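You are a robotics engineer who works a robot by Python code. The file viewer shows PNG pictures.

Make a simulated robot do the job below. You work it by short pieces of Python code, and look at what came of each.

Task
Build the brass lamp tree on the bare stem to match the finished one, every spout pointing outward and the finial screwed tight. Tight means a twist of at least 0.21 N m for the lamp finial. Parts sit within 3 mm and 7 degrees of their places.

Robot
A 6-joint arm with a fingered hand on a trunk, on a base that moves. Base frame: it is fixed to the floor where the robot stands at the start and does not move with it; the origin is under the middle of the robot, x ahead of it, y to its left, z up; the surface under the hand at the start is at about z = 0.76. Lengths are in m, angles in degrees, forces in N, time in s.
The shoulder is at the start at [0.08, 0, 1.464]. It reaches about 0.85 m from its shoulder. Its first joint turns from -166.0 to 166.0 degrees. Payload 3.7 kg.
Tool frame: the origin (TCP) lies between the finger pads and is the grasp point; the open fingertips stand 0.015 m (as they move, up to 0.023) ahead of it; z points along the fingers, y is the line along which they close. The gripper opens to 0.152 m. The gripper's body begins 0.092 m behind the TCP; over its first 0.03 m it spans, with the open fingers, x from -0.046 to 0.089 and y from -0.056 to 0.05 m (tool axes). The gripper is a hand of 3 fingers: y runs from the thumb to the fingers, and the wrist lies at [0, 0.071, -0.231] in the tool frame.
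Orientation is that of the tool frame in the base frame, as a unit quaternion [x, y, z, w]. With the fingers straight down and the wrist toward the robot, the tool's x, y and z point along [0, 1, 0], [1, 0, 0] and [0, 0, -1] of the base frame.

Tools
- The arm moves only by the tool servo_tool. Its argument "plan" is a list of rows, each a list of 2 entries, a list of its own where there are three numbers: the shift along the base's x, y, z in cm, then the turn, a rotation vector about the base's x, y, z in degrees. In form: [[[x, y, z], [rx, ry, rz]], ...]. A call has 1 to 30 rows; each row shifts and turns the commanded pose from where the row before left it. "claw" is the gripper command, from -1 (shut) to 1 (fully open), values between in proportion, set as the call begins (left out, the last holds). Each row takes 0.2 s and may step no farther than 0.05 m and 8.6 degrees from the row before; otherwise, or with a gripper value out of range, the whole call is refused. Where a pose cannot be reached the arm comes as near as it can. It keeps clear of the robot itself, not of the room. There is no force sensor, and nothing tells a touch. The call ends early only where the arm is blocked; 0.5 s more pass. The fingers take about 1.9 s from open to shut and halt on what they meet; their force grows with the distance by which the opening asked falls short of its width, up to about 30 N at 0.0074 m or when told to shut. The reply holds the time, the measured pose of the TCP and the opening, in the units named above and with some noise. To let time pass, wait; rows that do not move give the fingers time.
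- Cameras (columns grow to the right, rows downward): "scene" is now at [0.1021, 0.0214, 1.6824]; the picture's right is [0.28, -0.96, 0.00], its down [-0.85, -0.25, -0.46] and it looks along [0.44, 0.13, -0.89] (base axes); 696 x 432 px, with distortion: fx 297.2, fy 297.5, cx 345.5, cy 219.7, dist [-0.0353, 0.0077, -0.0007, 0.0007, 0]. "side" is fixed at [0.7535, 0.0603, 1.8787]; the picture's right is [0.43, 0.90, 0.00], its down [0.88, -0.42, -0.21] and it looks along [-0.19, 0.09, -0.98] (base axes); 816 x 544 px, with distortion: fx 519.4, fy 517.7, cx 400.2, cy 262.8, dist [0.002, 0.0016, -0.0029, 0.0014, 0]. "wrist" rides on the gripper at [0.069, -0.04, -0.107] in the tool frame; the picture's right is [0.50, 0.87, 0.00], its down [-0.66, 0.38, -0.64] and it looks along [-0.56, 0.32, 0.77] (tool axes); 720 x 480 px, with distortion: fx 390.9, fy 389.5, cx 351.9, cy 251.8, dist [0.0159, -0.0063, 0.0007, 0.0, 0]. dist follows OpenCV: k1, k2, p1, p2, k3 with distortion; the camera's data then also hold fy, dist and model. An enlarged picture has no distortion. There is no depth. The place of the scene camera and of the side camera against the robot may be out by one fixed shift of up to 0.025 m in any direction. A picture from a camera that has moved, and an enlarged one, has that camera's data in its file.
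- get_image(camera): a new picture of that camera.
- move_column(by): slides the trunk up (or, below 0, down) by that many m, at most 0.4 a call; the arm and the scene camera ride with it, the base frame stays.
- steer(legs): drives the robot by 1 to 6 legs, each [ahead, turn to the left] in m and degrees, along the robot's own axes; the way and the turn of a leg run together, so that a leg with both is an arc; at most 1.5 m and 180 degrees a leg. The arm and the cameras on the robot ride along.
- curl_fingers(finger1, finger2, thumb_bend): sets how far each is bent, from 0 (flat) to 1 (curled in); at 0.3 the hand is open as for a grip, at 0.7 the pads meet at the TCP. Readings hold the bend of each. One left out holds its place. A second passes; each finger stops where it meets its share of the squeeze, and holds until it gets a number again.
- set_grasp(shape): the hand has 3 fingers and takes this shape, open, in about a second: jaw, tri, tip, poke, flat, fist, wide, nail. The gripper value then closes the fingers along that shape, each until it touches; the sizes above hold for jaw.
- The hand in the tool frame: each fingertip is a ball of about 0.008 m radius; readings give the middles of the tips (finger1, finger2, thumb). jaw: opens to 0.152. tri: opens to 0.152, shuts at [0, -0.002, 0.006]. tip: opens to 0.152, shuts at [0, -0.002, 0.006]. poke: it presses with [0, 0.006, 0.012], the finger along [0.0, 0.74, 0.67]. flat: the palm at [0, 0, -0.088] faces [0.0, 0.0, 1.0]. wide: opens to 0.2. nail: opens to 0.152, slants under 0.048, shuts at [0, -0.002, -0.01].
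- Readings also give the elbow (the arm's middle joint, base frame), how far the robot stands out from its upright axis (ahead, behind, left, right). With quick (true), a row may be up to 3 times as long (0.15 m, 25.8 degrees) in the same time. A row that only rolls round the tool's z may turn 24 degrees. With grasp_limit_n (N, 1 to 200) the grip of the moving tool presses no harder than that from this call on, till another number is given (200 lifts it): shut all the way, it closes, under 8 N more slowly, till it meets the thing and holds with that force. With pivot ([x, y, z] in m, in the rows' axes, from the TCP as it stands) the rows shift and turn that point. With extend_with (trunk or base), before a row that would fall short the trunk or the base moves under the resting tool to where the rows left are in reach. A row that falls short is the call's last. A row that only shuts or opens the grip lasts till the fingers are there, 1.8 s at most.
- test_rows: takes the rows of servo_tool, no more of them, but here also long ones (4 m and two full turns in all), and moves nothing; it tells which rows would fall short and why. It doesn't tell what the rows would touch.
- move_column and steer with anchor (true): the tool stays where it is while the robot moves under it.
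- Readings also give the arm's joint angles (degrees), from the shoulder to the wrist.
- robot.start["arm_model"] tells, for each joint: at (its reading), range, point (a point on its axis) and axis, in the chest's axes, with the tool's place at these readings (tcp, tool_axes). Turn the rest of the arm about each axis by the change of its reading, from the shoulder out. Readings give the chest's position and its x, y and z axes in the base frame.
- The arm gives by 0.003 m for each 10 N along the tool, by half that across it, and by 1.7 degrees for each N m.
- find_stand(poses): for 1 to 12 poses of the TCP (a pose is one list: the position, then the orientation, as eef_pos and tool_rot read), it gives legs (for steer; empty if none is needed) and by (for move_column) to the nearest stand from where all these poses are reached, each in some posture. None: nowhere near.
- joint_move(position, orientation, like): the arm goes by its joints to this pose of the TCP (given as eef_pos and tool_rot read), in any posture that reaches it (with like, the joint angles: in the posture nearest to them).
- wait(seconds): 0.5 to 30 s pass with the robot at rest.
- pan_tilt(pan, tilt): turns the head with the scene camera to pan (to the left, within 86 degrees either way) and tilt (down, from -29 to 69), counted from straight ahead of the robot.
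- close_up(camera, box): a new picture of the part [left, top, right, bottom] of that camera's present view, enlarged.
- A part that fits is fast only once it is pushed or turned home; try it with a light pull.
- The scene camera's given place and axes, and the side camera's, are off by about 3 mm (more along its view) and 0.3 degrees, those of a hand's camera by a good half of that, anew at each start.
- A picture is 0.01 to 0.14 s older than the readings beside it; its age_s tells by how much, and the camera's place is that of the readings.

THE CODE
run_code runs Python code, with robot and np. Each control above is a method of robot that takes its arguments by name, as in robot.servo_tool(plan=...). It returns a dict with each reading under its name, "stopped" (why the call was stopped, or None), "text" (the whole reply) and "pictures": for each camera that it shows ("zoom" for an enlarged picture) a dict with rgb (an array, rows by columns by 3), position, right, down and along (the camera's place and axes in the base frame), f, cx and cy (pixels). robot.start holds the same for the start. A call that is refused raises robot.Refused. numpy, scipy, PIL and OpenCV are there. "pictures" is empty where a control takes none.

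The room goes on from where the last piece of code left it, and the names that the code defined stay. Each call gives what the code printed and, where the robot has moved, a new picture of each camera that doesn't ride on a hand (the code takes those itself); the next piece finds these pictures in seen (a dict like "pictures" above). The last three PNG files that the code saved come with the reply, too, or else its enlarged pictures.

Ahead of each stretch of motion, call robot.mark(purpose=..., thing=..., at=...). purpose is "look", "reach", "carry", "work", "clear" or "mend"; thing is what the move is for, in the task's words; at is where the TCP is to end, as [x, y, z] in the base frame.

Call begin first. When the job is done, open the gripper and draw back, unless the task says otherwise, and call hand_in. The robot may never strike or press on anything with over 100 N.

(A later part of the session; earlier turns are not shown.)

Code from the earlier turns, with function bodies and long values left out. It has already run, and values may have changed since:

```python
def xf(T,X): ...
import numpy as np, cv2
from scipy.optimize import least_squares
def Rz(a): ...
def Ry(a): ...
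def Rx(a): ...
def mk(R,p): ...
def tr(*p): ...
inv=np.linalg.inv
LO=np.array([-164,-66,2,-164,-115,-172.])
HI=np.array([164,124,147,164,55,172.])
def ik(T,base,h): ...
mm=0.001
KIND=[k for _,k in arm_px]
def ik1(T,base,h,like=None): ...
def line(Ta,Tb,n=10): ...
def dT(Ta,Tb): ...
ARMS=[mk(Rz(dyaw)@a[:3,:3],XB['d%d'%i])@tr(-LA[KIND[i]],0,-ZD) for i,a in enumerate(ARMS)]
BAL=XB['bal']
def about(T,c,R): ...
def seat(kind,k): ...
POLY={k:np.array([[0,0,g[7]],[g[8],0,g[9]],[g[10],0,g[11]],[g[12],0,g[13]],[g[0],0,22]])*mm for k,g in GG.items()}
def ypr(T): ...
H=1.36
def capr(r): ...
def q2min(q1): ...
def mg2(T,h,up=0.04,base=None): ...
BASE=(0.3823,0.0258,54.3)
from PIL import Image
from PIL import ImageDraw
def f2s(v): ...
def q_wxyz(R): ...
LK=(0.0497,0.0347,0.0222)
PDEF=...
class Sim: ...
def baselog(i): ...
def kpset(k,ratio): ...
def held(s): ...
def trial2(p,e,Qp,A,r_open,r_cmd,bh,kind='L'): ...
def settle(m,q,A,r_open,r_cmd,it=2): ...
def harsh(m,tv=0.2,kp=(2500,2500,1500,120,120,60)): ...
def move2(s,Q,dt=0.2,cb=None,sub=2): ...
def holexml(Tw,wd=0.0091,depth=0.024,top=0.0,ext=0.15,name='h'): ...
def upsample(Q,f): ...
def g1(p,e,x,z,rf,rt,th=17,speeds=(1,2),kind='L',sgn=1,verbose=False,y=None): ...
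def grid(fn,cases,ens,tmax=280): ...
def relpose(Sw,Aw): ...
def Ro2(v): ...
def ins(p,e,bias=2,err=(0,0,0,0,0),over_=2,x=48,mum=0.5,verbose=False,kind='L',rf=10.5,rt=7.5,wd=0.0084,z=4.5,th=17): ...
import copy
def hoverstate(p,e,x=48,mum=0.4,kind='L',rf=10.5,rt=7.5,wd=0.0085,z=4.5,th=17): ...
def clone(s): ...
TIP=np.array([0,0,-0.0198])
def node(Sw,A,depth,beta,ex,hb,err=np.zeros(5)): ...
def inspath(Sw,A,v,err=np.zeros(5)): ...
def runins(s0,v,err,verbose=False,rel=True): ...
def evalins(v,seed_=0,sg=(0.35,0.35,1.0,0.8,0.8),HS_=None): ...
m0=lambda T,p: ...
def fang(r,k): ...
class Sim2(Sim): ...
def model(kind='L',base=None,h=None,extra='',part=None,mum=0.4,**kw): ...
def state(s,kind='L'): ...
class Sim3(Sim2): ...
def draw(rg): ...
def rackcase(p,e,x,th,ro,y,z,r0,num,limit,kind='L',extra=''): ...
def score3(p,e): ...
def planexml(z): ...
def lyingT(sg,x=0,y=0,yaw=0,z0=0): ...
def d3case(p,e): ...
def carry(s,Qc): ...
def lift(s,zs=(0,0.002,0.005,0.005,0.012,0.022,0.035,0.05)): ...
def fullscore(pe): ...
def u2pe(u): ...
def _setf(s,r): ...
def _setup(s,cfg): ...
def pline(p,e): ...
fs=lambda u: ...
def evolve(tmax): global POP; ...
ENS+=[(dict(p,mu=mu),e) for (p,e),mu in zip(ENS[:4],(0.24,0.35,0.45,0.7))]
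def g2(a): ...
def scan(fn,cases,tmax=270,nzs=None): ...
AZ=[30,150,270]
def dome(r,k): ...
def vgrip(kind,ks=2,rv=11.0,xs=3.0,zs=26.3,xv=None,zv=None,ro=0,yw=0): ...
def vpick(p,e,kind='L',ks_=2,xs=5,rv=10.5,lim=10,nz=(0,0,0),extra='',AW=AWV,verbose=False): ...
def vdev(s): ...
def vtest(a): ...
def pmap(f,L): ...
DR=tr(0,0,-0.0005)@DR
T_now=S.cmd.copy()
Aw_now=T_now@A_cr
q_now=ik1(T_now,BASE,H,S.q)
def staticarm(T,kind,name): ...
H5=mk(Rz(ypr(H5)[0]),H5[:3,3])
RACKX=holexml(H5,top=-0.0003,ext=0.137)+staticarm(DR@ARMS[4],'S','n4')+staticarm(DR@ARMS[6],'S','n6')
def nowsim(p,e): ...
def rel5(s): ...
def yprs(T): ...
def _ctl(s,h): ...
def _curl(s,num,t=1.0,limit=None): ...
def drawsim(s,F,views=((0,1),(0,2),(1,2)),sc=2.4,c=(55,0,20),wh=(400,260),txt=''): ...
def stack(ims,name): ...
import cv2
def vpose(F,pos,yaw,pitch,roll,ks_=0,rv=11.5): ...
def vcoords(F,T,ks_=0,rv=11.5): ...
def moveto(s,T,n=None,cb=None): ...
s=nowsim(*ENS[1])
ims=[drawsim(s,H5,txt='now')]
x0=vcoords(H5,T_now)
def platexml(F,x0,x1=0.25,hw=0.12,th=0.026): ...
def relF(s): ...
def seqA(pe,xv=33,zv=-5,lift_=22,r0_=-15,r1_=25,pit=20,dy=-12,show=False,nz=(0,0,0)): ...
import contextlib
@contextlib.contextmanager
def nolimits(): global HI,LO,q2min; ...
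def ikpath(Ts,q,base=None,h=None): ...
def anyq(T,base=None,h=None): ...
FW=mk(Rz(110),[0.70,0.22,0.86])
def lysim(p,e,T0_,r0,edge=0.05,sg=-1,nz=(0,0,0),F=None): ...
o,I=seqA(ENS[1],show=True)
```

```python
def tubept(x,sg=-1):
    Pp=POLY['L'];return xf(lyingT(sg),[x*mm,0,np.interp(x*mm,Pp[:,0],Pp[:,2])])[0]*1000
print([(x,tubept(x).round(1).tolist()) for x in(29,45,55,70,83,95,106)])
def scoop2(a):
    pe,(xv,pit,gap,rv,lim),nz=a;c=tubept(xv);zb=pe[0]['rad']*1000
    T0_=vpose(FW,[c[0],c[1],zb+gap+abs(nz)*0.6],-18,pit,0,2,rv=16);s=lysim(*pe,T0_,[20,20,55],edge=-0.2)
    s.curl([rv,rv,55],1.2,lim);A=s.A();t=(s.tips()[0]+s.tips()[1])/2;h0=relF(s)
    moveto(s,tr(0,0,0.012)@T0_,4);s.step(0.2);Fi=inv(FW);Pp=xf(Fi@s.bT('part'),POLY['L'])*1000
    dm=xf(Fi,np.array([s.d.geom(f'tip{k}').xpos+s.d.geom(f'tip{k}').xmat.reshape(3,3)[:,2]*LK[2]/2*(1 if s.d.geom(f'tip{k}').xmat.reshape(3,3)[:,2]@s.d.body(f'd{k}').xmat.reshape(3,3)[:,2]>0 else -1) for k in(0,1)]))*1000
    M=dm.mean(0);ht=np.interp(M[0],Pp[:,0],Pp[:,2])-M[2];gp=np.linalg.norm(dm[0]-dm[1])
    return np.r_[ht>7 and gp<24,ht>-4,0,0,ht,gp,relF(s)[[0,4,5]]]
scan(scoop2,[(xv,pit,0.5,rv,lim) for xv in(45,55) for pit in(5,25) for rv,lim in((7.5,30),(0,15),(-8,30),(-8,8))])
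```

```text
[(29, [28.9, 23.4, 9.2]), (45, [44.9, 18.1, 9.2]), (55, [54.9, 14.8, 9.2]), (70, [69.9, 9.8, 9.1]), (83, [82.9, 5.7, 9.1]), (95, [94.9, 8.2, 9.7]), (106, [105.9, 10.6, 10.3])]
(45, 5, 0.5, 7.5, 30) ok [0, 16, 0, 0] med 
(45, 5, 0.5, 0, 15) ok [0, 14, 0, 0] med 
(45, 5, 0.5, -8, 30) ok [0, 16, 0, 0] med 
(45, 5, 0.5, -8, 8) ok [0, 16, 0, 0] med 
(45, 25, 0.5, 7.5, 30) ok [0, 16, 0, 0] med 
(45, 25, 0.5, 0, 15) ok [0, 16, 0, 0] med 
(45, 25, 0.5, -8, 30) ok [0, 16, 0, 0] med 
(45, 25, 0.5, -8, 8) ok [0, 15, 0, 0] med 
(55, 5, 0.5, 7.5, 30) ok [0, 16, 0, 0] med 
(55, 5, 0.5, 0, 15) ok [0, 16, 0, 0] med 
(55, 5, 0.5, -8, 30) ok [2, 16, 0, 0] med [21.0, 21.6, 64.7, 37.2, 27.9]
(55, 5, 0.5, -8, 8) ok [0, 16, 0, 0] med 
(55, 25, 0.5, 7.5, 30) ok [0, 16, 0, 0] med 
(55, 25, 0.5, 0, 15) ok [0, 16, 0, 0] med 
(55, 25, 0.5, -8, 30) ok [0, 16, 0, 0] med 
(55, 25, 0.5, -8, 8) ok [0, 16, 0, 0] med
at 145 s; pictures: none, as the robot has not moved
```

```python
def domes(s,F):
    return xf(inv(F),np.array([s.d.body(f'd{k}').xpos+s.d.body(f'd{k}').xmat.reshape(3,3)[:,2]*LK[2] for k in range(3)]))*1000
def saddle(s,kv=(0,1)):
    """height of the tube over the two domes, their gap, place along the arm"""
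    dm=domes(s,s.F)[list(kv)];M=dm.mean(0);Pq=POLY[getattr(s,'kind','L')];Pp=xf(inv(s.F)@s.bT('part'),Pq)*1000;t=np.linspace(0,1,12)[:,None,None];X=(Pp[:-1]+t*(Pp[1:]-Pp[:-1])).reshape(-1,3);xa=(Pq[:-1,0]+t[:,:,0]*(Pq[1:,0]-Pq[:-1,0])).ravel()*1000
    i=np.linalg.norm(X-M,axis=1).argmin();return X[i,2]-M[2],np.linalg.norm(dm[0]-dm[1]),xa[i]
def scoop3(a,show=False):
    pe,(xv,pit,rh,rt_,lim,rol),nz=a;c=tubept(xv);zb=pe[0]['rad']*1000;I=[]
    T0_=vpose(FW,[c[0],c[1]+nz,zb+0.5+abs(nz)*0.6],-18,pit,0,2,rv=16);s=lysim(*pe,T0_,[20,20,55],edge=-0.2)
    rec=lambda t:I.append(drawsim(s,FW,txt=t+' %s'%relF(s))) if show else None
    s.curl([rh,rt_,55],1.0,lim);rec('closed');a0=saddle(s)
    if rol:
        moveto(s,vpose(FW,[c[0],c[1]-2,zb+9],-18,pit,rol,2,rv=16),8);s.step(0.2);rec('rolled')
    a1=saddle(s);s.curl([10.5,10.5,55],0.5,10);rec('relaxed')
    moveto(s,vpose(FW,[c[0]-6,c[1]-8,26],-5,pit,0,2),8);s.step(0.2);rec('up');a2=saddle(s);r=relF(s)
    if show: stack(I,'a.png')
    return np.r_[a2[0]>7 and a2[1]<26 and abs(r[5])<60,a2[0]>7 and a2[1]<26,a1[0]>7,a0[0]>7,a0[0],a1[0],a2,r[[4,5]]]
scan(scoop3,[(42,15,rh,rt_,lim,0) for rh,rt_ in((-5,11),(-5,14),(-15,11),(11,-5)) for lim in(10,30)]+[(42,15,7.5,7.5,lim,rol) for lim in(5,10,25) for rol in(20,35)])
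```

```text
(42, 15, -5, 11, 10, 0) ok [0, 0, 0, 0] med 
(42, 15, -5, 11, 30, 0) ok [1, 1, 0, 0] med [2.2, 2.2, 10.6, 18.7, 43.5, 23.6, -16.7]
(42, 15, -5, 14, 10, 0) ok [0, 0, 0, 0] med 
(42, 15, -5, 14, 30, 0) ok [1, 1, 0, 0] med [3.8, 3.8, 10.3, 18.7, 43.5, 23.3, -14.7]
(42, 15, -15, 11, 10, 0) ok [0, 0, 0, 0] med 
(42, 15, -15, 11, 30, 0) ok [1, 1, 0, 0] med [2.1, 2.1, 9.0, 21.8, 43.5, 19.9, -1.7]
(42, 15, 11, -5, 10, 0) ok [0, 0, 0, 0] med 
(42, 15, 11, -5, 30, 0) ok [1, 1, 0, 0] med [0.2, 0.2, 8.4, 21.7, 43.5, 21.3, -41.5]
(42, 15, 7.5, 7.5, 5, 20) ok [0, 0, 0, 0] med 
Traceback (most recent call last):
  File "code237", line 8, in pmap
    try: r0=[f(x) for x in L[0::2]]
             ~^^^
  File "code243", line 13, in scoop3
    moveto(s,vpose(FW,[c[0],c[1]-2,zb+9],-18,pit,rol,2,rv=16),8);s.step(0.2);rec('rolled')
    ~~~~~~^^^^^^^^^^^^^^^^^^^^^^^^^^^^^^^^^^^^^^^^^^^^^^^^^^^^^^
  File "code239", line 31, in moveto
    a,b=dT(s.Tc,T);n=n or int(max(2,np.ceil(np.linalg.norm(a)/0.006),np.ceil(np.linalg.norm(b)/4)));move2(s,ikpath(line(s.Tc,T,n),s.q),cb=cb);s.Tc=T
                                                                                                            ~~~~~~^^^^^^^^^^^^^^^^^^^^
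  File "code241", line 11, in ikpath
    for T in Ts: q=ik1(T,BASE if base is None else base,H if h is None else h,q);out.append(q)
                   ~~~^^^^^^^^^^^^^^^^^^^^^^^^^^^^^^^^^^^^^^^^^^^^^^^^^^^^^^^^^^
RuntimeError: out of reach 0.614
at 145 s; pictures: none, as the robot has not moved
```

```python
FW=mk(Rz(54.3+180),[0.429+0.58*np.cos(np.radians(54.3)),0.091+0.58*np.sin(np.radians(54.3)),1.02])
print([anyq(vpose(FW,[33,20,0],0,pit,rol,2)).round(0).tolist() for pit,rol in((0,0),(25,0),(15,40),(15,-40),(50,0))])
scan(scoop3,[(42,15,7.5,7.5,lim,rol) for lim in(5,10,25) for rol in(20,35,50)])
scoop3((ENS[1],(42,15,7.5,7.5,10,35),0),show=True)
```

```text
[[2.0, 35.0, 75.0, 2.0, -70.0, 178.0], [3.0, 17.0, 95.0, 4.0, -47.0, 176.0], [-16.0, 25.0, 77.0, -45.0, -54.0, -175.0], [20.0, 27.0, 73.0, 49.0, -56.0, 170.0], [4.0, 4.0, 94.0, 24.0, -9.0, 157.0]]
(42, 15, 7.5, 7.5, 5, 20) ok [0, 0, 0, 0] med 
(42, 15, 7.5, 7.5, 5, 35) ok [0, 0, 0, 0] med 
(42, 15, 7.5, 7.5, 5, 50) ok [0, 0, 0, 0] med 
(42, 15, 7.5, 7.5, 10, 20) ok [0, 0, 0, 0] med 
(42, 15, 7.5, 7.5, 10, 35) ok [0, 0, 0, 0] med 
(42, 15, 7.5, 7.5, 10, 50) ok [0, 0, 0, 0] med 
(42, 15, 7.5, 7.5, 25, 20) ok [0, 0, 0, 0] med 
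(42, 15, 7.5, 7.5, 25, 35) ok [0, 0, 0, 0] med 
(42, 15, 7.5, 7.5, 25, 50) ok [0, 0, 0, 0] med
at 145 s; pictures: a.png
```

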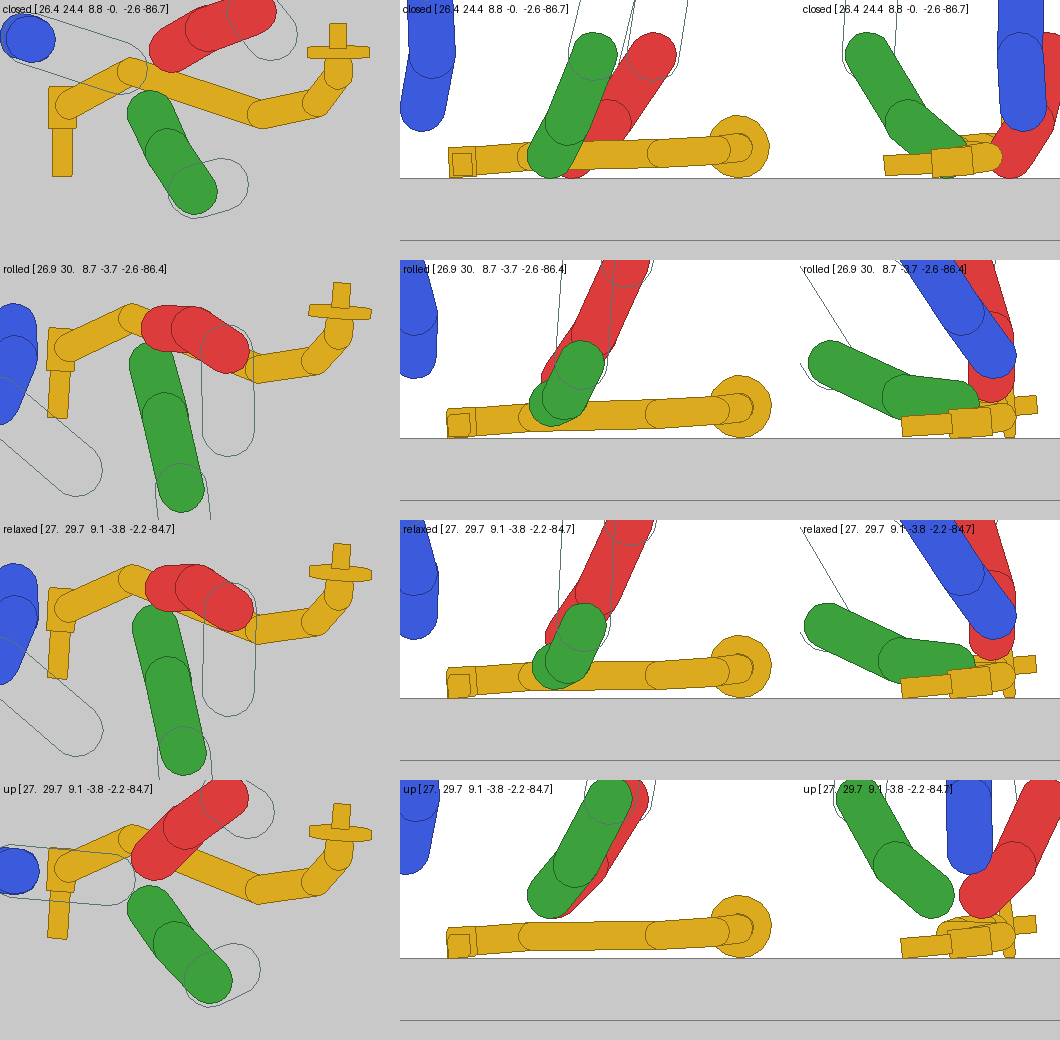

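```python
def nowsim(p,e):
    m=model('L',extra=RACKX,**p);harsh(m,e['tv']);s=Sim3(m,q_now,[13,13,3.5],Aw=tr(0,0,0.0008)@Aw_now).setup(e['cfg']);s.Tc=T_now;s.F=H5;s.curl([10.5,10.5,7.5],0.6,200);return s
def vposeR(F,pos,yaw,pitch,roll,ks_=1,rv=11.5): return vpose(F@mk(Rz(180),[0,0,0]),[-pos[0],-pos[1],pos[2]],yaw,-pitch,-roll,ks_,rv)
def vcoordsR(F,T,ks_=1):
    s=least_squares(lambda x:np.concatenate([dT(vposeR(F,x[:3],*x[3:],ks_),T)[0]*1000,dT(vposeR(F,x[:3],*x[3:],ks_),T)[1]]),[40,0,20,0,10,0]);return s.x.round(1)
xR=vcoordsR(H5,T_now);print(xR)
def t2(a,show=False):
    pe,(r2,rv,dx,dy,dz,yw,pit,rol),nz=a;s=nowsim(*pe);I=[];rec=lambda t:I.append(drawsim(s,H5,txt=t+' %s'%relF(s))) if show else None
    moveto(s,vposeR(H5,xR[:3]+[dx,dy,dz],yw,pit,rol),6);rec('moved');r0=relF(s)
    s.curl([rv,r2,rv],1.0,10);rec('f2 out');a2=saddle(s,(0,2));r=relF(s)
    if show: stack(I,'a.png')
    ok=a2[0]>6 and a2[1]<26
    return np.r_[ok,ok and abs(r[5])<60,ok and abs(r[5])<35,0,r0[[0,5]],a2,r]
scan(t2,[(28,10.5,0,0,0,*xR[3:]),(28,10.5,0,0,3,*xR[3:]),(28,10.5,0,0,0,15,10,0),(28,10.5,0,0,0,0,0,0),(28,10.5,0,0,0,30,0,0),(28,10.5,0,0,0,0,18,0)]);t2((ENS[1],(28,10.5,0,0,0,*xR[3:]),0),True)
```

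```text
[39.4  3.6 17.3 27.7 14.3 12.2]
(28, 10.5, 0, 0, 0, np.float64(27.7), np.float64(14.3), np.float64(12.2)) ok [12, 7, 4, 0] med [46.8, -45.0, 12.5, 21.7, 14.4, 53.0, 4.0, 30.4, 0.8, 13.3, -50.9]
(28, 10.5, 0, 0, 3, np.float64(27.7), np.float64(14.3), np.float64(12.2)) ok [12, 7, 2, 0] med [47.9, -42.4, 11.6, 21.8, 15.7, 52.6, 7.4, 32.4, 3.4, 14.7, -55.2]
(28, 10.5, 0, 0, 0, 15, 10, 0) ok [12, 5, 2, 0] med [48.7, -36.5, 12.0, 21.8, 20.9, 49.2, 6.2, 29.0, -16.1, 13.2, -64.1]
(28, 10.5, 0, 0, 0, 0, 0, 0) ok [2, 0, 0, 0] med [42.7, -44.0, 16.7, 21.8, 10.4, 67.2, -7.2, 23.0, -59.3, 33.6, -95.0]
(28, 10.5, 0, 0, 0, 30, 0, 0) ok [12, 2, 1, 0] med [47.5, -28.8, 11.8, 21.7, 22.2, 46.7, 6.8, 28.9, -1.6, 13.3, -63.8]
(28, 10.5, 0, 0, 0, 0, 18, 0) ok [1, 0, 0, 0] med [49.6, -43.2, 13.0, 21.6, 18.3, 62.0, -26.9, 23.0, -73.3, 49.7, 85.3]
at 145 s; pictures: a.png
```

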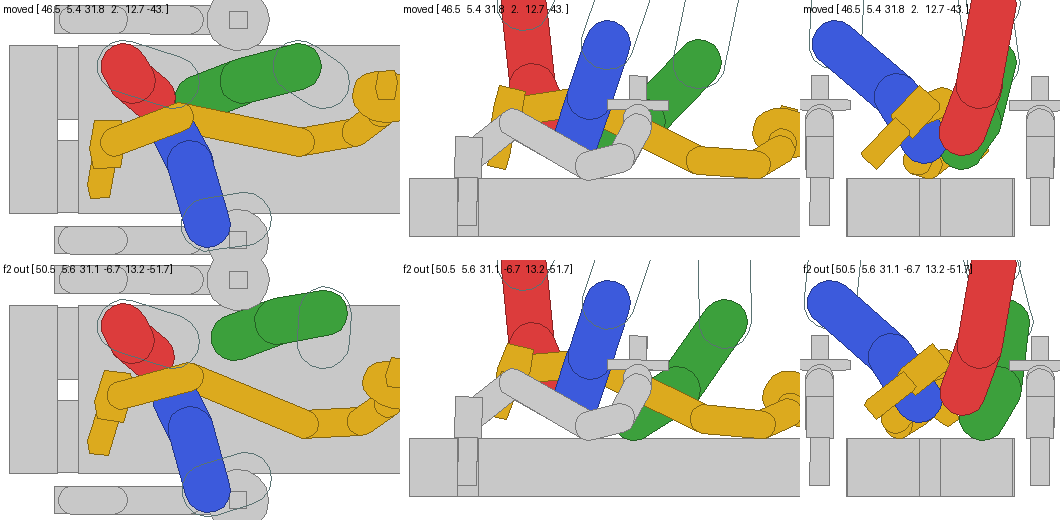

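```python
def vg(kind,ks_,xs): return vgrip(kind,ks_,xs=xs,zs=26.3 if xs<5 else 26.3+(xs-2.5)*(0.54 if kind=='L' else 0.82),rv=11.5)
HS_=(1.475,1.42,1.36,1.30)
def bestm(T,base=None,up=0.035): r=[mg2(T,h,up,base) for h in HS_];return '%d@%.2f'%(max(r),HS_[int(np.argmax(r))])
for kind,xs in(('L',4),('S',2)):
    for ks_ in (2,0,1):
        G,r=vg(kind,ks_,xs);print(kind,'stop',ks_,'seats',[bestm(seat(kind,k)@G) for k in range(4)],'rack',[bestm(ARMS[j]@(tr(-0.065,0,0) if kind=='L' else np.eye(4))@G) for j in range(7) if KIND[j]==kind])
print('other stands (shoulder xy -> best margins for long seats 0..3, any stop finger thumb/f1)')
for sx,sy,hd in((0.40,0.25,0),(0.40,0.45,0),(0.38,0.62,-20),(0.45,0.78,-60),(0.62,0.80,-90),(0.22,0.12,30),(0.25,0.45,0)):
    b=(sx-0.08*np.cos(np.radians(hd)),sy-0.08*np.sin(np.radians(hd)),hd)
    print((sx,sy,hd),[[bestm(seat(kind,k)@vg(kind,ks_,xs)[0],b) for k in range(4)] for kind,xs in(('L',4),('S',2)) for ks_ in(2,0)])
```

```text
L stop 2 seats ['-99@1.48', '-99@1.48', '33@1.48', '39@1.48'] rack ['48@1.48', '52@1.48', '56@1.42']
L stop 0 seats ['-8@1.36', '16@1.42', '42@1.48', '-6@1.48'] rack ['24@1.48', '20@1.48', '15@1.48']
L stop 1 seats ['16@1.48', '-5@1.36', '-7@1.48', '41@1.48'] rack ['38@1.48', '43@1.48', '57@1.48']
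S stop 2 seats ['-99@1.48', '-7@1.48', '-2@1.36', '-4@1.48'] rack ['4@1.42', '46@1.48', '43@1.42', '37@1.42']
S stop 0 seats ['1@1.42', '12@1.42', '12@1.48', '-24@1.48'] rack ['39@1.48', '22@1.48', '17@1.48', '6@1.48']
S stop 1 seats ['3@1.42', '-22@1.48', '7@1.48', '16@1.42'] rack ['1@1.48', '46@1.48', '52@1.48', '55@1.48']
other stands (shoulder xy -> best margins for long seats 0..3, any stop finger thumb/f1)
(0.4, 0.25, 0) [['-33@1.42', '-18@1.48', '32@1.48', '6@1.48'], ['3@1.48', '8@1.48', '19@1.48', '-15@1.48'], ['-44@1.48', '-6@1.30', '-35@1.30', '-21@1.30'], ['-4@1.48', '12@1.48', '-11@1.48', '-32@1.48']]
(0.4, 0.45, 0) [['-34@1.48', '-15@1.48', '-10@1.48', '-26@1.48'], ['12@1.48', '0@1.36', '-6@1.48', '-10@1.48'], ['-27@1.30', '-18@1.30', '-14@1.30', '-38@1.30'], ['-1@1.48', '-6@1.48', '-39@1.48', '-22@1.48']]
(0.38, 0.62, -20) [['-19@1.48', '-18@1.48', '3@1.48', '-35@1.42'], ['7@1.48', '-16@1.30', '-16@1.48', '3@1.48'], ['-6@1.30', '16@1.48', '-23@1.30', '-46@1.48'], ['12@1.48', '-13@1.48', '-32@1.48', '-4@1.48']]
(0.45, 0.78, -60) [['1@1.48', '-16@1.30', '0@1.48', '-99@1.48'], ['11@1.36', '15@1.48', '-7@1.48', '13@1.42'], ['25@1.48', '23@1.48', '-38@1.36', '-37@1.36'], ['16@1.48', '-24@1.48', '-11@1.48', '4@1.48']]
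(0.62, 0.8, -90) [['18@1.48', '21@1.48', '-23@1.36', '-37@1.30'], ['39@1.48', '-3@1.48', '2@1.48', '20@1.42'], ['-8@1.36', '0@1.48', '-99@1.48', '-17@1.48'], ['5@1.48', '-29@1.48', '0@1.48', '2@1.42']]
(0.22, 0.12, 30) [['-99@1.48', '-99@1.48', '58@1.48', '21@1.42'], ['-99@1.48', '-2@1.42', '36@1.48', '-5@1.42'], ['-99@1.48', '17@1.48', '39@1.48', '-99@1.48'], ['-99@1.48', '36@1.48', '-1@1.48', '-99@1.48']]
(0.25, 0.45, 0) [['-47@1.30', '7@1.48', '-10@1.30', '-17@1.42'], ['24@1.48', '25@1.42', '0@1.48', '-4@1.48'], ['-25@1.48', '-1@1.36', '3@1.48', '-50@1.36'], ['-3@1.42', '-4@1.42', '-32@1.48', '-9@1.48']]
at 145 s; pictures: none, as the robot has not moved
```

```python
def vhover(pe,kind='L',ks_=2,xs=3,wd=0.0085,lim=10):
    p,e=pe;Sw=FW@tr(0,0.06,0.02);s=vpick(p,e,kind,ks_,xs,lim=lim,extra=holexml(Sw,wd=wd,depth=0.022,ext=0.005,name='h2'),AW=FW);s.Sw=Sw;s.kind=kind;s.F=Sw
    moveto(s,tr(0,0,0.006)@s.Tc,2);moveto(s,Sw@inv(FW)@tr(0,0,-0.017)@s.Tc,8);s.step(0.3);return s
def clone(s): c=copy.copy(s);c.d=copy.copy(s.d);c.r=s.r.copy();c.Ff=s.Ff.copy();c.opening=s.opening.copy();return c
def alignT(s,depth,err,bias):
    """hand pose that puts the hanging arm over the socket; the arm's roll is left to gravity"""
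    Aw=s.bT('part');tip=xf(Aw,TIP)[0];y_,p_,r_=ypr(inv(s.Sw)@Aw);R=s.Sw[:3,:3];T=about(s.Tc,tip,R@Rz(-y_+err[4])@R.T);T=about(T,tip,R@Ry(-p_-bias+err[3])@R.T)
    return tr(*(xf(s.Sw,[err[0]*mm,err[1]*mm,-depth*mm])[0]-tip))@T
def vins(s0,err,bias=0,over_=3,verbose=False,press=6):
    s=clone(s0);moveto(s,alignT(s,-3,err,bias),3);s.step(0.3);moveto(s,alignT(s,-2,err,bias),2);s.step(0.2);r0=relpose(s.Sw,s.bT('part'))
    cb=(lambda i,s:print(i,relpose(s.Sw,s.bT('part')).round(1),s.fn().round(1))) if verbose else None
    moveto(s,tr(0,0,-0.008)@s.Tc,4,cb);moveto(s,tr(0,0,-0.0138-over_*mm)@s.Tc,5,cb);s.step(0.2);r1=relpose(s.Sw,s.bT('part'))
    num=s.num.copy();num[np.arange(3)!=s.ks]=24;s.curl(num,0.6);moveto(s,tr(0,0,-press*mm)@s.Tc,3,cb);s.step(0.1);moveto(s,tr(0,0,0.02)@s.Tc,3);r2=relpose(s.Sw,s.bT('part'))
    return np.r_[r0[3],r1[2],r2[2]]
for kind,xs in(('L',0),('L',3),('S',1)):
    HS=[vhover(pe,kind,2,xs) for pe in ENS];print(kind,xs,'hang',np.median([relpose(s.Sw,s.bT('part')) for s in HS],0).round(1))
    for sg_ in (0.4,0.9):
      for bias in (0,2):
        E_=np.random.default_rng(0).normal(0,[sg_,sg_,0,2*sg_,2*sg_],(len(HS),5));r=np.array(pmap(lambda i:vins(HS[i],E_[i],bias),range(len(HS))))
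        print(' err',sg_,'bias',bias,'roll',np.abs(r[:,0]).max().round(1),'left',r[:,1].round(0).tolist(),'pressed',r[:,2].clip(-9,30).round(0).tolist())
```

```text
L 0 hang [  -706.3  -6465.3 -15309.4     26.6     19.9      0.6]
Traceback (most recent call last):
  File "code247", line 19, in <lambda>
    E_=np.random.default_rng(0).normal(0,[sg_,sg_,0,2*sg_,2*sg_],(len(HS),5));r=np.array(pmap(lambda i:vins(HS[i],E_[i],bias),range(len(HS))))
                                                                                                       ~~~~^^^^^^^^^^^^^^^^^^
  File "code247", line 10, in vins
    s=clone(s0);moveto(s,alignT(s,-3,err,bias),3);s.step(0.3);moveto(s,alignT(s,-2,err,bias),2);s.step(0.2);r0=relpose(s.Sw,s.bT('part'))
                ~~~~~~^^^^^^^^^^^^^^^^^^^^^^^^^^^
  File "code239", line 31, in moveto
    a,b=dT(s.Tc,T);n=n or int(max(2,np.ceil(np.linalg.norm(a)/0.006),np.ceil(np.linalg.norm(b)/4)));move2(s,ikpath(line(s.Tc,T,n),s.q),cb=cb);s.Tc=T
                                                                                                            ~~~~~~^^^^^^^^^^^^^^^^^^^^
  File "code241", line 11, in ikpath
    for T in Ts: q=ik1(T,BASE if base is None else base,H if h is None else h,q);out.append(q)
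                   ~~~^^^^^^^^^^^^^^^^^^^^^^^^^^^^^^^^^^^^^^^^^^^^^^^^^^^^^^^^^^
RuntimeError: out of reach 5.375
at 145 s; pictures: none, as the robot has not moved
```

```python
s=vpick(*ENS[1],'L',2,0,AW=FW,verbose=True)
def vtest(a):
    (p,e),(kind,ks_,xs),nz=a;s=vpick(p,e,kind,ks_,xs,nz=(nz,-nz*0.7,nz*0.5),AW=FW);d0=vdev(s);good=lambda:np.abs(vdev(s)[:3]).max()<10 and np.abs(vdev(s)[3:]).max()<20
    r=[good()];d1=d0
    for i,sp in enumerate((1,1,1)):
        if r[-1]:
            Qc=s.q+np.outer(np.sin(np.linspace(0,np.pi/2,int(25/sp)))**2,[100,0,0,0,0,0])*(1 if i%2==0 else -1);move2(s,Qc);s.step(0.3);r.append(good())
            if i==0: d1=vdev(s)
        else: r.append(False)
    return np.r_[r,d0,d1-d0]
scan(vtest,[('L',2,xs) for xs in(0,1.5,3,4.5,7)]+[('L',0,3),('L',0,5)]+[('S',2,xs) for xs in(0,2,4)])
```

```text
closed [-0.2  0.   0.8 -0.2  0.7 -0. ] [1.6 1.7 1. ]
0.002 [-0.2 -0.   2.8 -0.4  1.2 -0. ] [1.7 1.8 1. ]
0.005 [-0.2 -0.1  5.7 -0.5  1.2 -0. ] [1.7 1.8 0.7]
0.009 [-0.2 -0.1  9.7 -0.6  1.2  0. ] [1.8 1.8 0.6]
0.014 [-0.2 -0.1 14.8 -0.6  1.2  0. ] [1.8 1.8 0.5]
0.02 [-0.7 -0.1 21.3 -0.5  1.8  0.1] [1.9 2.  1.3]
0.027 [-0.9 -0.  28.4 -0.4  2.2  0. ] [2.  2.1 1.4]
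0.036 [-1.2 -0.  37.6 -0.3  2.6  0. ] [2.2 2.2 1.5]
0.045 [-1.3  0.  46.6 -0.2  2.8  0. ] [2.2 2.3 1.5]
('L', 2, 0) ok [16, 11, 11, 10] med [-0.8, 0.0, 0.3, 0.1, 1.5, -0.0, -0.1, -4.3, 0.2, -8.7, -1.1, 1.5]
('L', 2, 1.5) ok [16, 16, 16, 15] med [-0.9, -0.0, 0.3, -0.1, 1.9, -0.0, 0.1, -2.1, -0.0, -4.7, -1.2, 0.3]
('L', 2, 3) ok [16, 16, 16, 16] med [-0.5, -0.0, 0.2, -0.1, 1.6, -0.0, 0.2, 0.2, -0.2, -0.5, -1.0, -1.6]
('L', 2, 4.5) ok [16, 16, 16, 16] med [-0.1, -0.0, -0.2, -0.2, 0.9, -0.0, 0.1, 2.3, -0.8, 2.2, -3.8, -2.9]
('L', 2, 7) ok [16, 16, 16, 16] med [-0.9, -0.0, 1.1, -0.1, 3.6, -0.0, 0.4, 1.7, 0.4, 1.0, 0.6, -2.7]
('L', 0, 3) ok [16, 16, 16, 13] med [-0.2, -0.5, 0.4, -0.5, 1.8, 1.3, 0.1, -3.4, 0.2, -5.1, -0.8, 2.6]
('L', 0, 5) ok [16, 16, 16, 16] med [-0.8, -0.6, 1.6, -0.4, 4.7, 1.8, 0.1, -1.1, 0.2, -1.9, -0.4, 1.0]
('S', 2, 0) ok [16, 16, 14, 14] med [0.0, -0.0, 0.0, -0.1, 0.8, -0.0, 2.3, 1.7, -1.6, 3.6, -9.8, -1.8]
('S', 2, 2) ok [16, 16, 15, 15] med [0.3, -0.0, -0.5, 0.0, 1.0, 0.0, 2.2, 1.6, -1.9, 2.5, -10.7, -2.1]
('S', 2, 4) ok [16, 16, 15, 15] med [0.5, -0.1, -1.3, 0.1, 1.3, 0.1, 1.4, 1.0, -1.4, 0.4, -8.1, -2.6]
at 145 s; pictures: none, as the robot has not moved
```

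```python
for kind,xs in(('L',3.5),('S',2)):
    HS=[vhover(pe,kind,2,xs) for pe in ENS];print(kind,xs,'hang',np.median([relpose(s.Sw,s.bT('part')) for s in HS],0).round(1))
    HS=[s for s in HS if abs(relpose(s.Sw,s.bT('part'))[2]-34)<15];print(len(HS))
    for sg_ in (0.4,0.9):
      for bias in (0,2.5):
        E_=np.random.default_rng(0).normal(0,[sg_,sg_,0,2*sg_,2*sg_],(len(HS),5));r=np.array(pmap(lambda i:vins(HS[i],E_[i],bias),range(len(HS))))
        print(' err',sg_,'bias',bias,'roll',np.abs(r[:,0]).max().round(1),'left',r[:,1].round(0).astype(int).tolist(),'pressed',r[:,2].clip(-9,30).round(0).astype(int).tolist())
```

```text
L 3.5 hang [  -617.5  -6394.2 -15274.8     -0.2     12.2    -10. ]
0
Traceback (most recent call last):
  File "code249", line 7, in <module>
    print(' err',sg_,'bias',bias,'roll',np.abs(r[:,0]).max().round(1),'left',r[:,1].round(0).astype(int).tolist(),'pressed',r[:,2].clip(-9,30).round(0).astype(int).tolist())
                                               ~^^^^^
IndexError: too many indices for array: array is 1-dimensional, but 2 were indexed
at 145 s; pictures: none, as the robot has not moved
```

```python
p,e=ENS[1];Sw=FW@tr(0,0.06,0.02);s=vpick(p,e,'L',2,3.5,extra=holexml(Sw,wd=0.0085,depth=0.022,ext=0.005,name='h2'),AW=FW,verbose=True);s.F=FW;I=[drawsim(s,FW,c=(55,20,50))]
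moveto(s,tr(0,0,0.006)@s.Tc,2);I.append(drawsim(s,FW,c=(55,20,50)))
moveto(s,Sw@inv(FW)@tr(0,0,-0.017)@s.Tc,8,cb=lambda i,s:print(i,vdev(s).round(1),s.fn().round(1),s.q.round(0)));I.append(drawsim(s,FW,c=(55,20,50)));stack(I,'a.png');print(ikpath(line(tr(0,0,0.051)@FW@s.G,s.Tc,8),anyq(tr(0,0,0.051)@FW@s.G)).round(0))
```

```text
closed [ 0.   0.1  0.4 -0.1  0.5 -0. ] [2.3 2.4 1.4]
0.002 [-0.   0.1  2.6 -0.1  0.8 -0.1] [2.4 2.4 1.7]
0.005 [-0.1  0.1  5.7 -0.1  0.9 -0.1] [2.4 2.4 1.8]
0.009 [-0.2  0.1  9.8 -0.1  1.  -0.1] [2.4 2.5 1.8]
0.014 [-0.2  0.1 14.8 -0.1  1.1 -0. ] [2.5 2.5 1.4]
0.02 [-0.3  0.1 21.  -0.1  1.3 -0. ] [2.5 2.5 2. ]
0.027 [-0.5  0.1 28.1 -0.1  1.5 -0. ] [2.5 2.5 2.1]
0.036 [-0.7  0.1 37.3 -0.   1.8 -0. ] [2.6 2.6 2.1]
0.045 [-0.7  0.1 46.4 -0.   2.  -0. ] [2.6 2.7 2.2]
0 [  87.8 -549.1 -197.  -135.3  -48.2   -5.5] [0. 0. 0.] [  -0.   20.  104.   -0.  -57. -180.]
1 [    3.1 -1339.   -241.5    25.8    69.4    85.8] [0. 0. 0.] [  -0.   20.  104.   -0.  -57. -180.]
2 [    3.  -1925.5 -1026.8   -10.    -93.8   144. ] [0. 0. 0.] [  -0.   20.  104.   -0.  -57. -180.]
3 [  -81.1 -2531.3 -2171.9    71.2  -111.5   -23.8] [0. 0. 0.] [  -0.   20.  104.   -0.  -57. -180.]
4 [ -204.3 -3229.2 -3689.    -33.7     1.3   -35.9] [0. 0. 0.] [  -0.   20.  104.   -0.  -57. -180.]
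5 [ -246.1 -3967.  -5556.    164.2    64.3     2.8] [0. 0. 0.] [  -0.   20.  104.   -0.  -57. -180.]
6 [ -230.2 -4655.3 -7856.5     9.9    59.1   107.3] [0. 0. 0.] [  -0.   20.  104.   -0.  -57. -180.]
7 [  -257.6  -5254.7 -10557.7     10.9   -122.9    129.1] [0. 0. 0.] [  -0.   20.  104.   -0.  -57. -180.]
[[  -0.   20.  104.   -0.  -56. -180.]
 [   1.   20.  104.    1.  -56.  179.]
 [   2.   20.  104.    2.  -57.  178.]
 [   3.   20.  104.    4.  -57.  177.]
 [   4.   20.  104.    5.  -57.  176.]
 [   6.   20.  104.    6.  -57.  175.]
 [   7.   20.  104.    7.  -57.  173.]
 [   8.   20.  104.    9.  -57.  172.]
 [   9.   21.  103.   10.  -57.  171.]]
at 145 s; pictures: a.png
```

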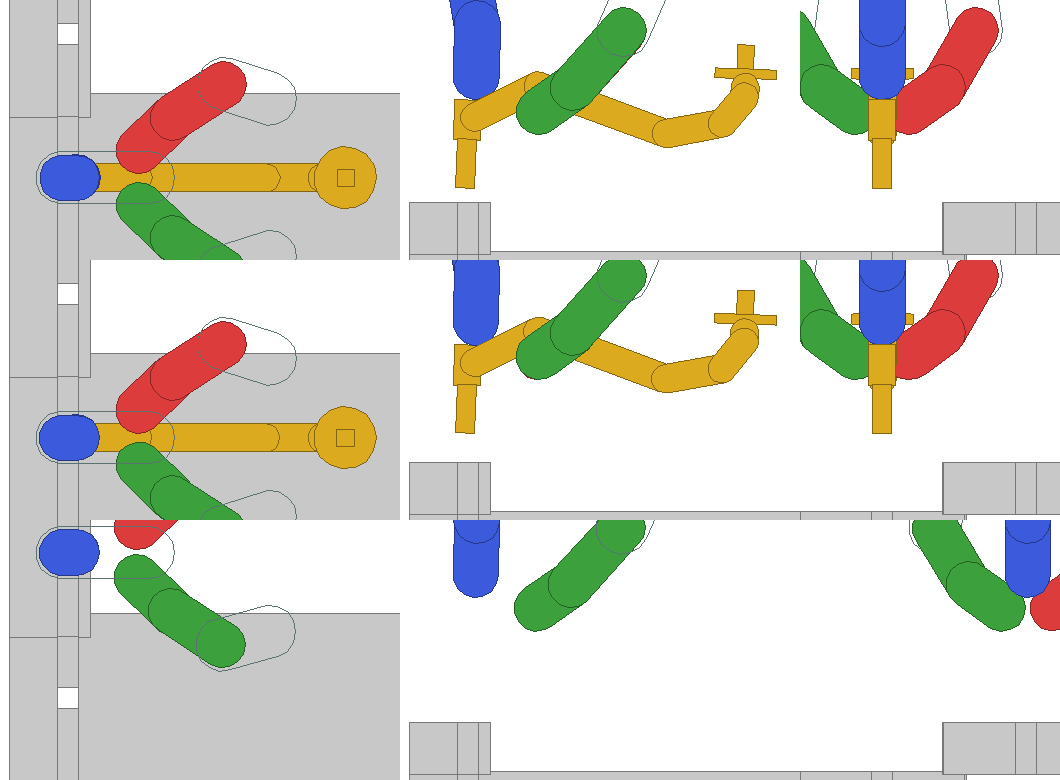

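```python
def ikpath(Ts,q,base=None,h=None):
    out=[];q=np.array(q,float)
    with nolimits():
        for T in Ts: qn=ik1(T,BASE if base is None else base,H if h is None else h,(q+180)%360-180);q=q+((qn-q+180)%360-180);out.append(q)
    return np.array(out)
FW=mk(Rz(54.3+180-25),FW[:3,3])
for kind,xs in(('L',3.5),('S',2)):
    HS=[vhover(pe,kind,2,xs) for pe in ENS];print(kind,xs,'hang',np.median([relpose(s.Sw,s.bT('part')) for s in HS],0).round(1))
    HS=[s for s in HS if abs(relpose(s.Sw,s.bT('part'))[2]-34)<15];print(len(HS))
    for sg_ in (0.4,0.9):
      for bias in (0,2.5):
        E_=np.random.default_rng(0).normal(0,[sg_,sg_,0,2*sg_,2*sg_],(len(HS),5));r=np.array(pmap(lambda i:vins(HS[i],E_[i],bias),range(len(HS))))
        print(' err',sg_,'bias',bias,'roll',np.abs(r[:,0]).max().round(1),'left',r[:,1].round(0).astype(int).tolist(),'pressed',r[:,2].clip(-9,30).round(0).astype(int).tolist())
```

```text
L 3.5 hang [-0.4  0.1 34.5 -0.1  1.2 -0.3]
16
 err 0.4 bias 0 roll 0.4 left [0, 0, 0, 0, 0, 0, 0, 0, 0, 0, 0, 0, 0, 0, 0, 0] pressed [0, 0, 0, 0, 0, 0, 0, 0, 0, 0, 0, 0, 0, 0, 0, 0]
 err 0.4 bias 2.5 roll 0.4 left [0, 0, 0, 0, 0, 0, 0, 0, 0, 0, 0, 0, 0, 0, 0, 0] pressed [0, 0, 0, 0, 0, 0, 0, 0, 0, 0, 0, 0, 0, 0, 0, 0]
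 err 0.9 bias 0 roll 0.5 left [0, 0, 0, 0, 0, 0, 0, 0, 0, 0, 0, 0, 0, 0, 0, 0] pressed [0, 0, 0, 0, 0, 0, 0, 0, 0, 0, 0, 0, 0, 0, 0, 0]
 err 0.9 bias 2.5 roll 0.5 left [0, 0, 0, 0, 0, 0, 0, 0, 0, 0, 0, 0, 0, 0, 0, 0] pressed [0, 0, 0, 0, 0, 0, 0, 0, 0, 0, 0, 0, 0, 0, 0, 0]
S 2 hang [ 0.5  0.1 34.  -0.1  0.7 -0. ]
16
 err 0.4 bias 0 roll 0.8 left [0, 0, 0, 0, 0, 0, 0, 0, 0, 0, 0, 0, 0, 0, 0, 0] pressed [0, 0, 0, 0, 0, 0, 0, 0, 0, 0, 0, 0, 0, 0, 0, 0]
 err 0.4 bias 2.5 roll 0.8 left [0, 0, 0, 0, 0, 2, 0, 0, 0, 0, 0, 0, 0, 0, 0, 0] pressed [0, 0, 0, 0, 0, 0, 0, 0, 0, 0, 0, 0, 0, 0, 0, 0]
 err 0.9 bias 0 roll 0.8 left [0, 0, 0, 0, 0, 0, 0, 0, 0, 0, 0, 0, 0, 0, 0, 0] pressed [0, 0, 0, 0, 0, 0, 0, 0, 0, 0, 0, 0, 0, 0, 0, 0]
 err 0.9 bias 2.5 roll 0.8 left [0, 0, 0, 0, 0, 5, 0, 0, 0, 0, 0, 1, 0, 0, 0, 1] pressed [0, 0, 0, 0, 0, 0, 0, 0, 0, 0, 0, 0, 0, 0, 0, 0]
at 145 s; pictures: none, as the robot has not moved
```

```python
def cylxml(c,r,z0,z1,name): return f'<body name="{name}" pos="{c[0]} {c[1]} {(z0+z1)/2}"><geom type="cylinder" contype="4" conaffinity="11" size="{r} {(z1-z0)/2}"/></body>'
RACKX=holexml(H5,top=-0.0003,ext=0.132).replace('conaffinity="3"','conaffinity="11"')+staticarm(DR@ARMS[4],'S','n4')+staticarm(DR@ARMS[6],'S','n6')+cylxml(xf(DR,BAL)[0],0.016,0.76,0.845,'nb')
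def envforce(s):
    d,m=s.d,s.m;F=0
    for i in range(d.ncon):
        b=[m.body(m.geom_bodyid[g]).name for g in d.contact.geom[i]];a=d.contact.efc_address[i]
        if a>=0 and ('part' not in b and any(x[:1] in 'hn' and x for x in b) or 'part' in b and any(x[:1]=='n' for x in b)): F+=d.efc_force[a]
    return F
xV=vcoords(H5,T_now);print(xV)
def t3(a,show=False):
    pe,(x1,y1,z1,yw1,p1,r1,f1a,z2,yw2,p2,r2),nz=a;s=nowsim(*pe);I=[];rec=lambda t:I.append(drawsim(s,H5,c=(30,0,25),txt=t+' %s'%relF(s))) if show else None
    Fm=[0];cb=lambda i,s:Fm.append(envforce(s))
    moveto(s,vpose(H5,[(x1+xV[0])/2,(y1+xV[1])/2,z1],(yw1+xV[3])/2,p1,xV[5]+(r1-xV[5])*0.25),5,cb);moveto(s,vpose(H5,[x1+nz,y1,z1],yw1,p1,r1),7,cb);rec('rolled');a0=relF(s)
    s.curl([f1a,10.5,10.5],0.9,10);rec('f1 out');a1=relF(s)
    moveto(s,vpose(H5,[x1,y1,z2],yw2,p2,r2),8,cb);s.step(0.2);rec('back');a2=saddle(s,(1,2));r=relF(s)
    if show: stack(I,'a.png')
    ok=a2[0]>6 and a2[1]<26 and abs(a2[2]-29)<8
    return np.r_[ok,ok and abs(r[5])<35,ok and abs(r[5])<20,max(Fm)<0.3,a0[[4,5]],a1[5],a2[2],r[3:]]
scan(t3,[(10,0,24,yw,p1,r1,30,24,0,15,0) for yw in(-25,0) for p1 in(0,15) for r1 in(20,35,50)]);t3((ENS[1],(10,0,24,-25,15,35,30,24,0,15,0),0),True)
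```

```text
[ 50.2   3.6  13.7 -29.8  17.8  -5.9]
(10, 0, 24, -25, 0, 20, 30, 24, 0, 15, 0) ok [12, 0, 0, 14] med [17.5, -13.2, -33.0, 33.6, 8.2, 18.8, -56.2]
(10, 0, 24, -25, 0, 35, 30, 24, 0, 15, 0) ok [12, 1, 0, 14] med [15.7, -5.4, -25.4, 33.6, 10.4, 18.4, -51.1]
(10, 0, 24, -25, 0, 50, 30, 24, 0, 15, 0) ok [10, 0, 0, 0] med [16.1, -5.4, -10.6, 33.6, 13.2, 17.0, -45.6]
(10, 0, 24, -25, 15, 20, 30, 24, 0, 15, 0) ok [12, 1, 0, 14] med [17.8, -22.6, -38.2, 33.6, 14.6, 16.6, -40.8]
(10, 0, 24, -25, 15, 35, 30, 24, 0, 15, 0) ok [12, 6, 0, 0] med [16.8, -19.3, -31.7, 33.6, 15.3, 16.4, -35.6]
(10, 0, 24, -25, 15, 50, 30, 24, 0, 15, 0) ok [2, 2, 1, 0] med [24.8, -11.0, -27.2, 23.5, 12.8, 17.5, -19.0]
(10, 0, 24, 0, 0, 20, 30, 24, 0, 15, 0) ok [12, 5, 0, 7] med [18.2, -36.8, -40.2, 33.6, 15.5, 17.6, -36.7]
(10, 0, 24, 0, 0, 35, 30, 24, 0, 15, 0) ok [11, 11, 0, 0] med [17.9, -29.9, -25.9, 33.6, 16.9, 16.0, -21.2]
(10, 0, 24, 0, 0, 50, 30, 24, 0, 15, 0) ok [3, 2, 1, 0] med [21.2, -7.3, -7.5, 33.6, 17.6, 16.4, -22.9]
(10, 0, 24, 0, 15, 20, 30, 24, 0, 15, 0) ok [13, 8, 0, 9] med [19.3, -48.1, -55.0, 33.6, 16.2, 16.5, -34.2]
(10, 0, 24, 0, 15, 35, 30, 24, 0, 15, 0) ok [11, 8, 1, 0] med [18.5, -46.9, -59.2, 33.6, 16.4, 16.2, -30.1]
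(10, 0, 24, 0, 15, 50, 30, 24, 0, 15, 0) ok [3, 3, 2, 0] med [21.2, -22.6, -13.2, 23.5, 16.3, 17.2, -10.9]
at 145 s; pictures: a.png
```

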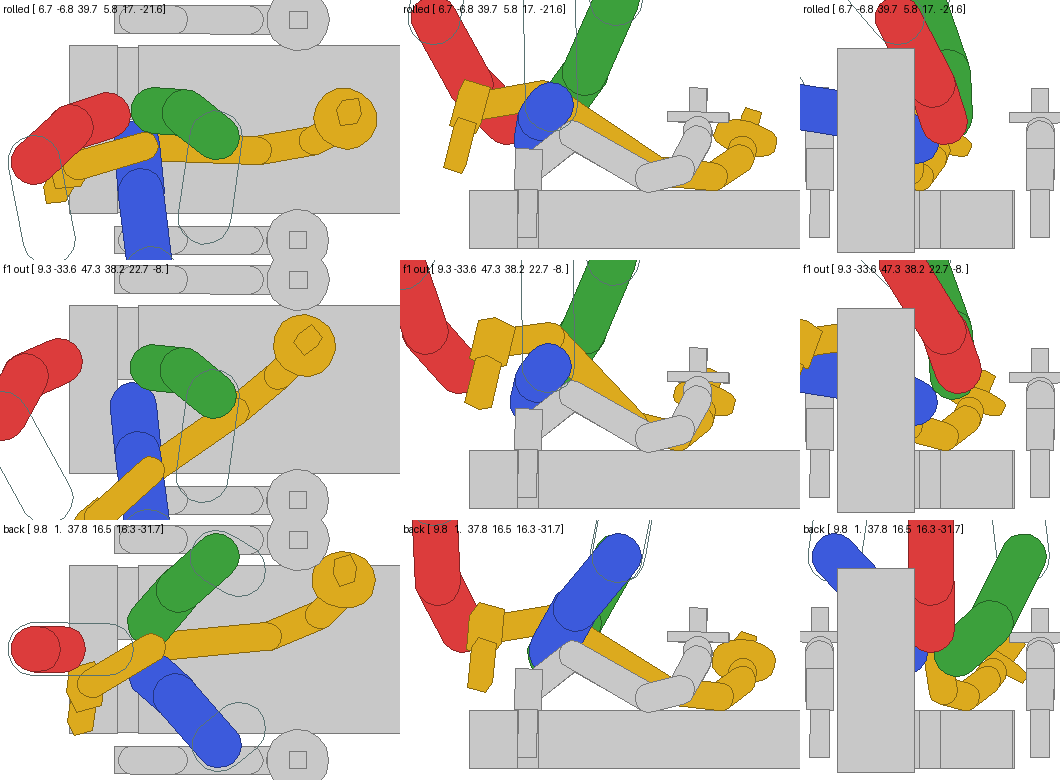

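```python
import time,inspect
from PIL import Image
for c in ['wrist','side','scene']:
    r=robot.get_image(camera=c);Image.fromarray(r['pictures'][c]['rgb']).save(c+'_now.png')
print(r['text'][:1500])
```

```text
taken
at 145 s; pictures: wrist_now.png, side_now.png, scene_now.png
```

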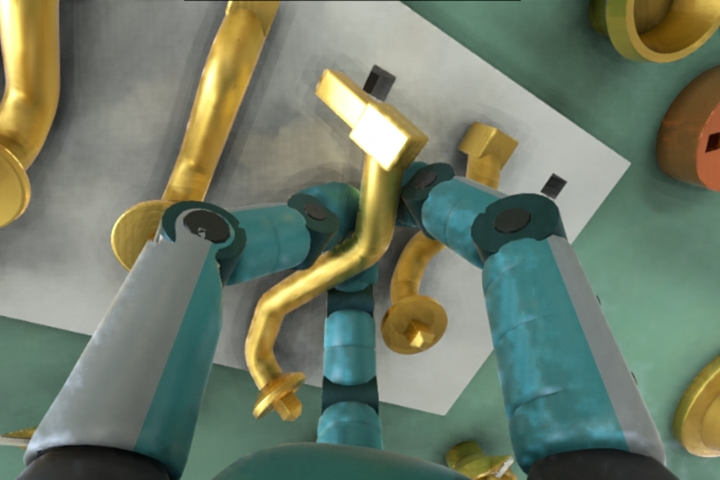

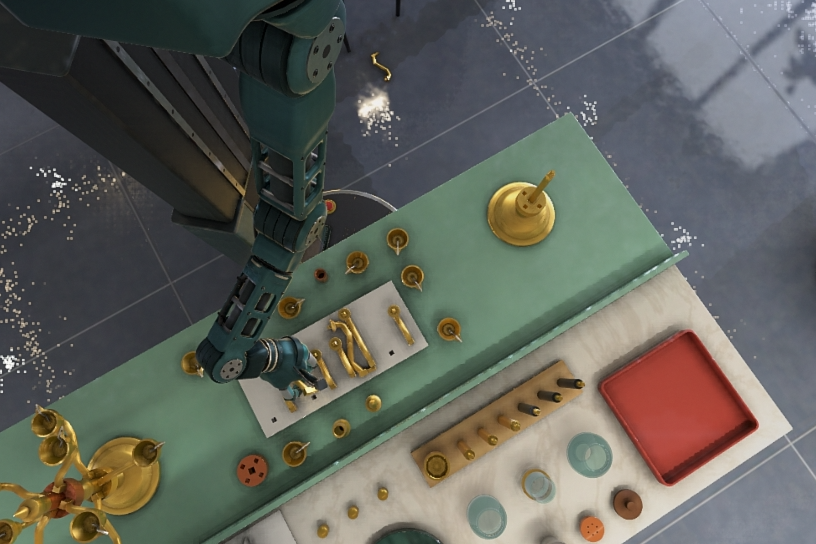

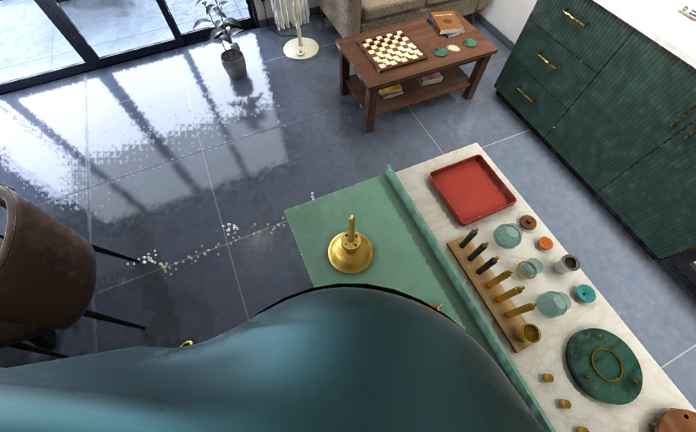

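```python
import linecache,re
keys=[k for k in linecache.cache if not k.startswith('/')]
print(len(keys),keys[:3],keys[-3:])
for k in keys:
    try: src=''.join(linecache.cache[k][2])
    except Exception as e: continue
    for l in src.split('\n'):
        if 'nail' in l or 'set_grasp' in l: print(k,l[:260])
```

```text
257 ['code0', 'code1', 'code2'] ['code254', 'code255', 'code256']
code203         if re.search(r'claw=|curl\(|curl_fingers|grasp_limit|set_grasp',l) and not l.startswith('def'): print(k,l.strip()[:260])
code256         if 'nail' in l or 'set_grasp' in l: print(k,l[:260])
at 145 s; pictures: none, as the robot has not moved
```

```python
r=robot.close_up(camera='wrist',box=[270,120,480,300]);Image.fromarray(r['pictures']['zoom']['rgb']).save('z1.png')
r=robot.close_up(camera='side',box=[245,335,345,415]);Image.fromarray(r['pictures']['zoom']['rgb']).save('z2.png')
print(LK,AZ,PDEF);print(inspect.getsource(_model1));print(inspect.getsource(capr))
```

```text
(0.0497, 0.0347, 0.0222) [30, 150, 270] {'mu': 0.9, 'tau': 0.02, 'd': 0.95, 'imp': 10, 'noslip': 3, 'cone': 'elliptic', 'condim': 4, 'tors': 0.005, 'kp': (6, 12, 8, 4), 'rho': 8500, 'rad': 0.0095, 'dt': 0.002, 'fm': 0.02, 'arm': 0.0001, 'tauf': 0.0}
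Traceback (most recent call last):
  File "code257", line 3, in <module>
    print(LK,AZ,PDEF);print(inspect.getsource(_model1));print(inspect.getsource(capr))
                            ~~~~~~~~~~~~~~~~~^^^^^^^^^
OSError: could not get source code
at 145 s; pictures: z1.png, z2.png
```

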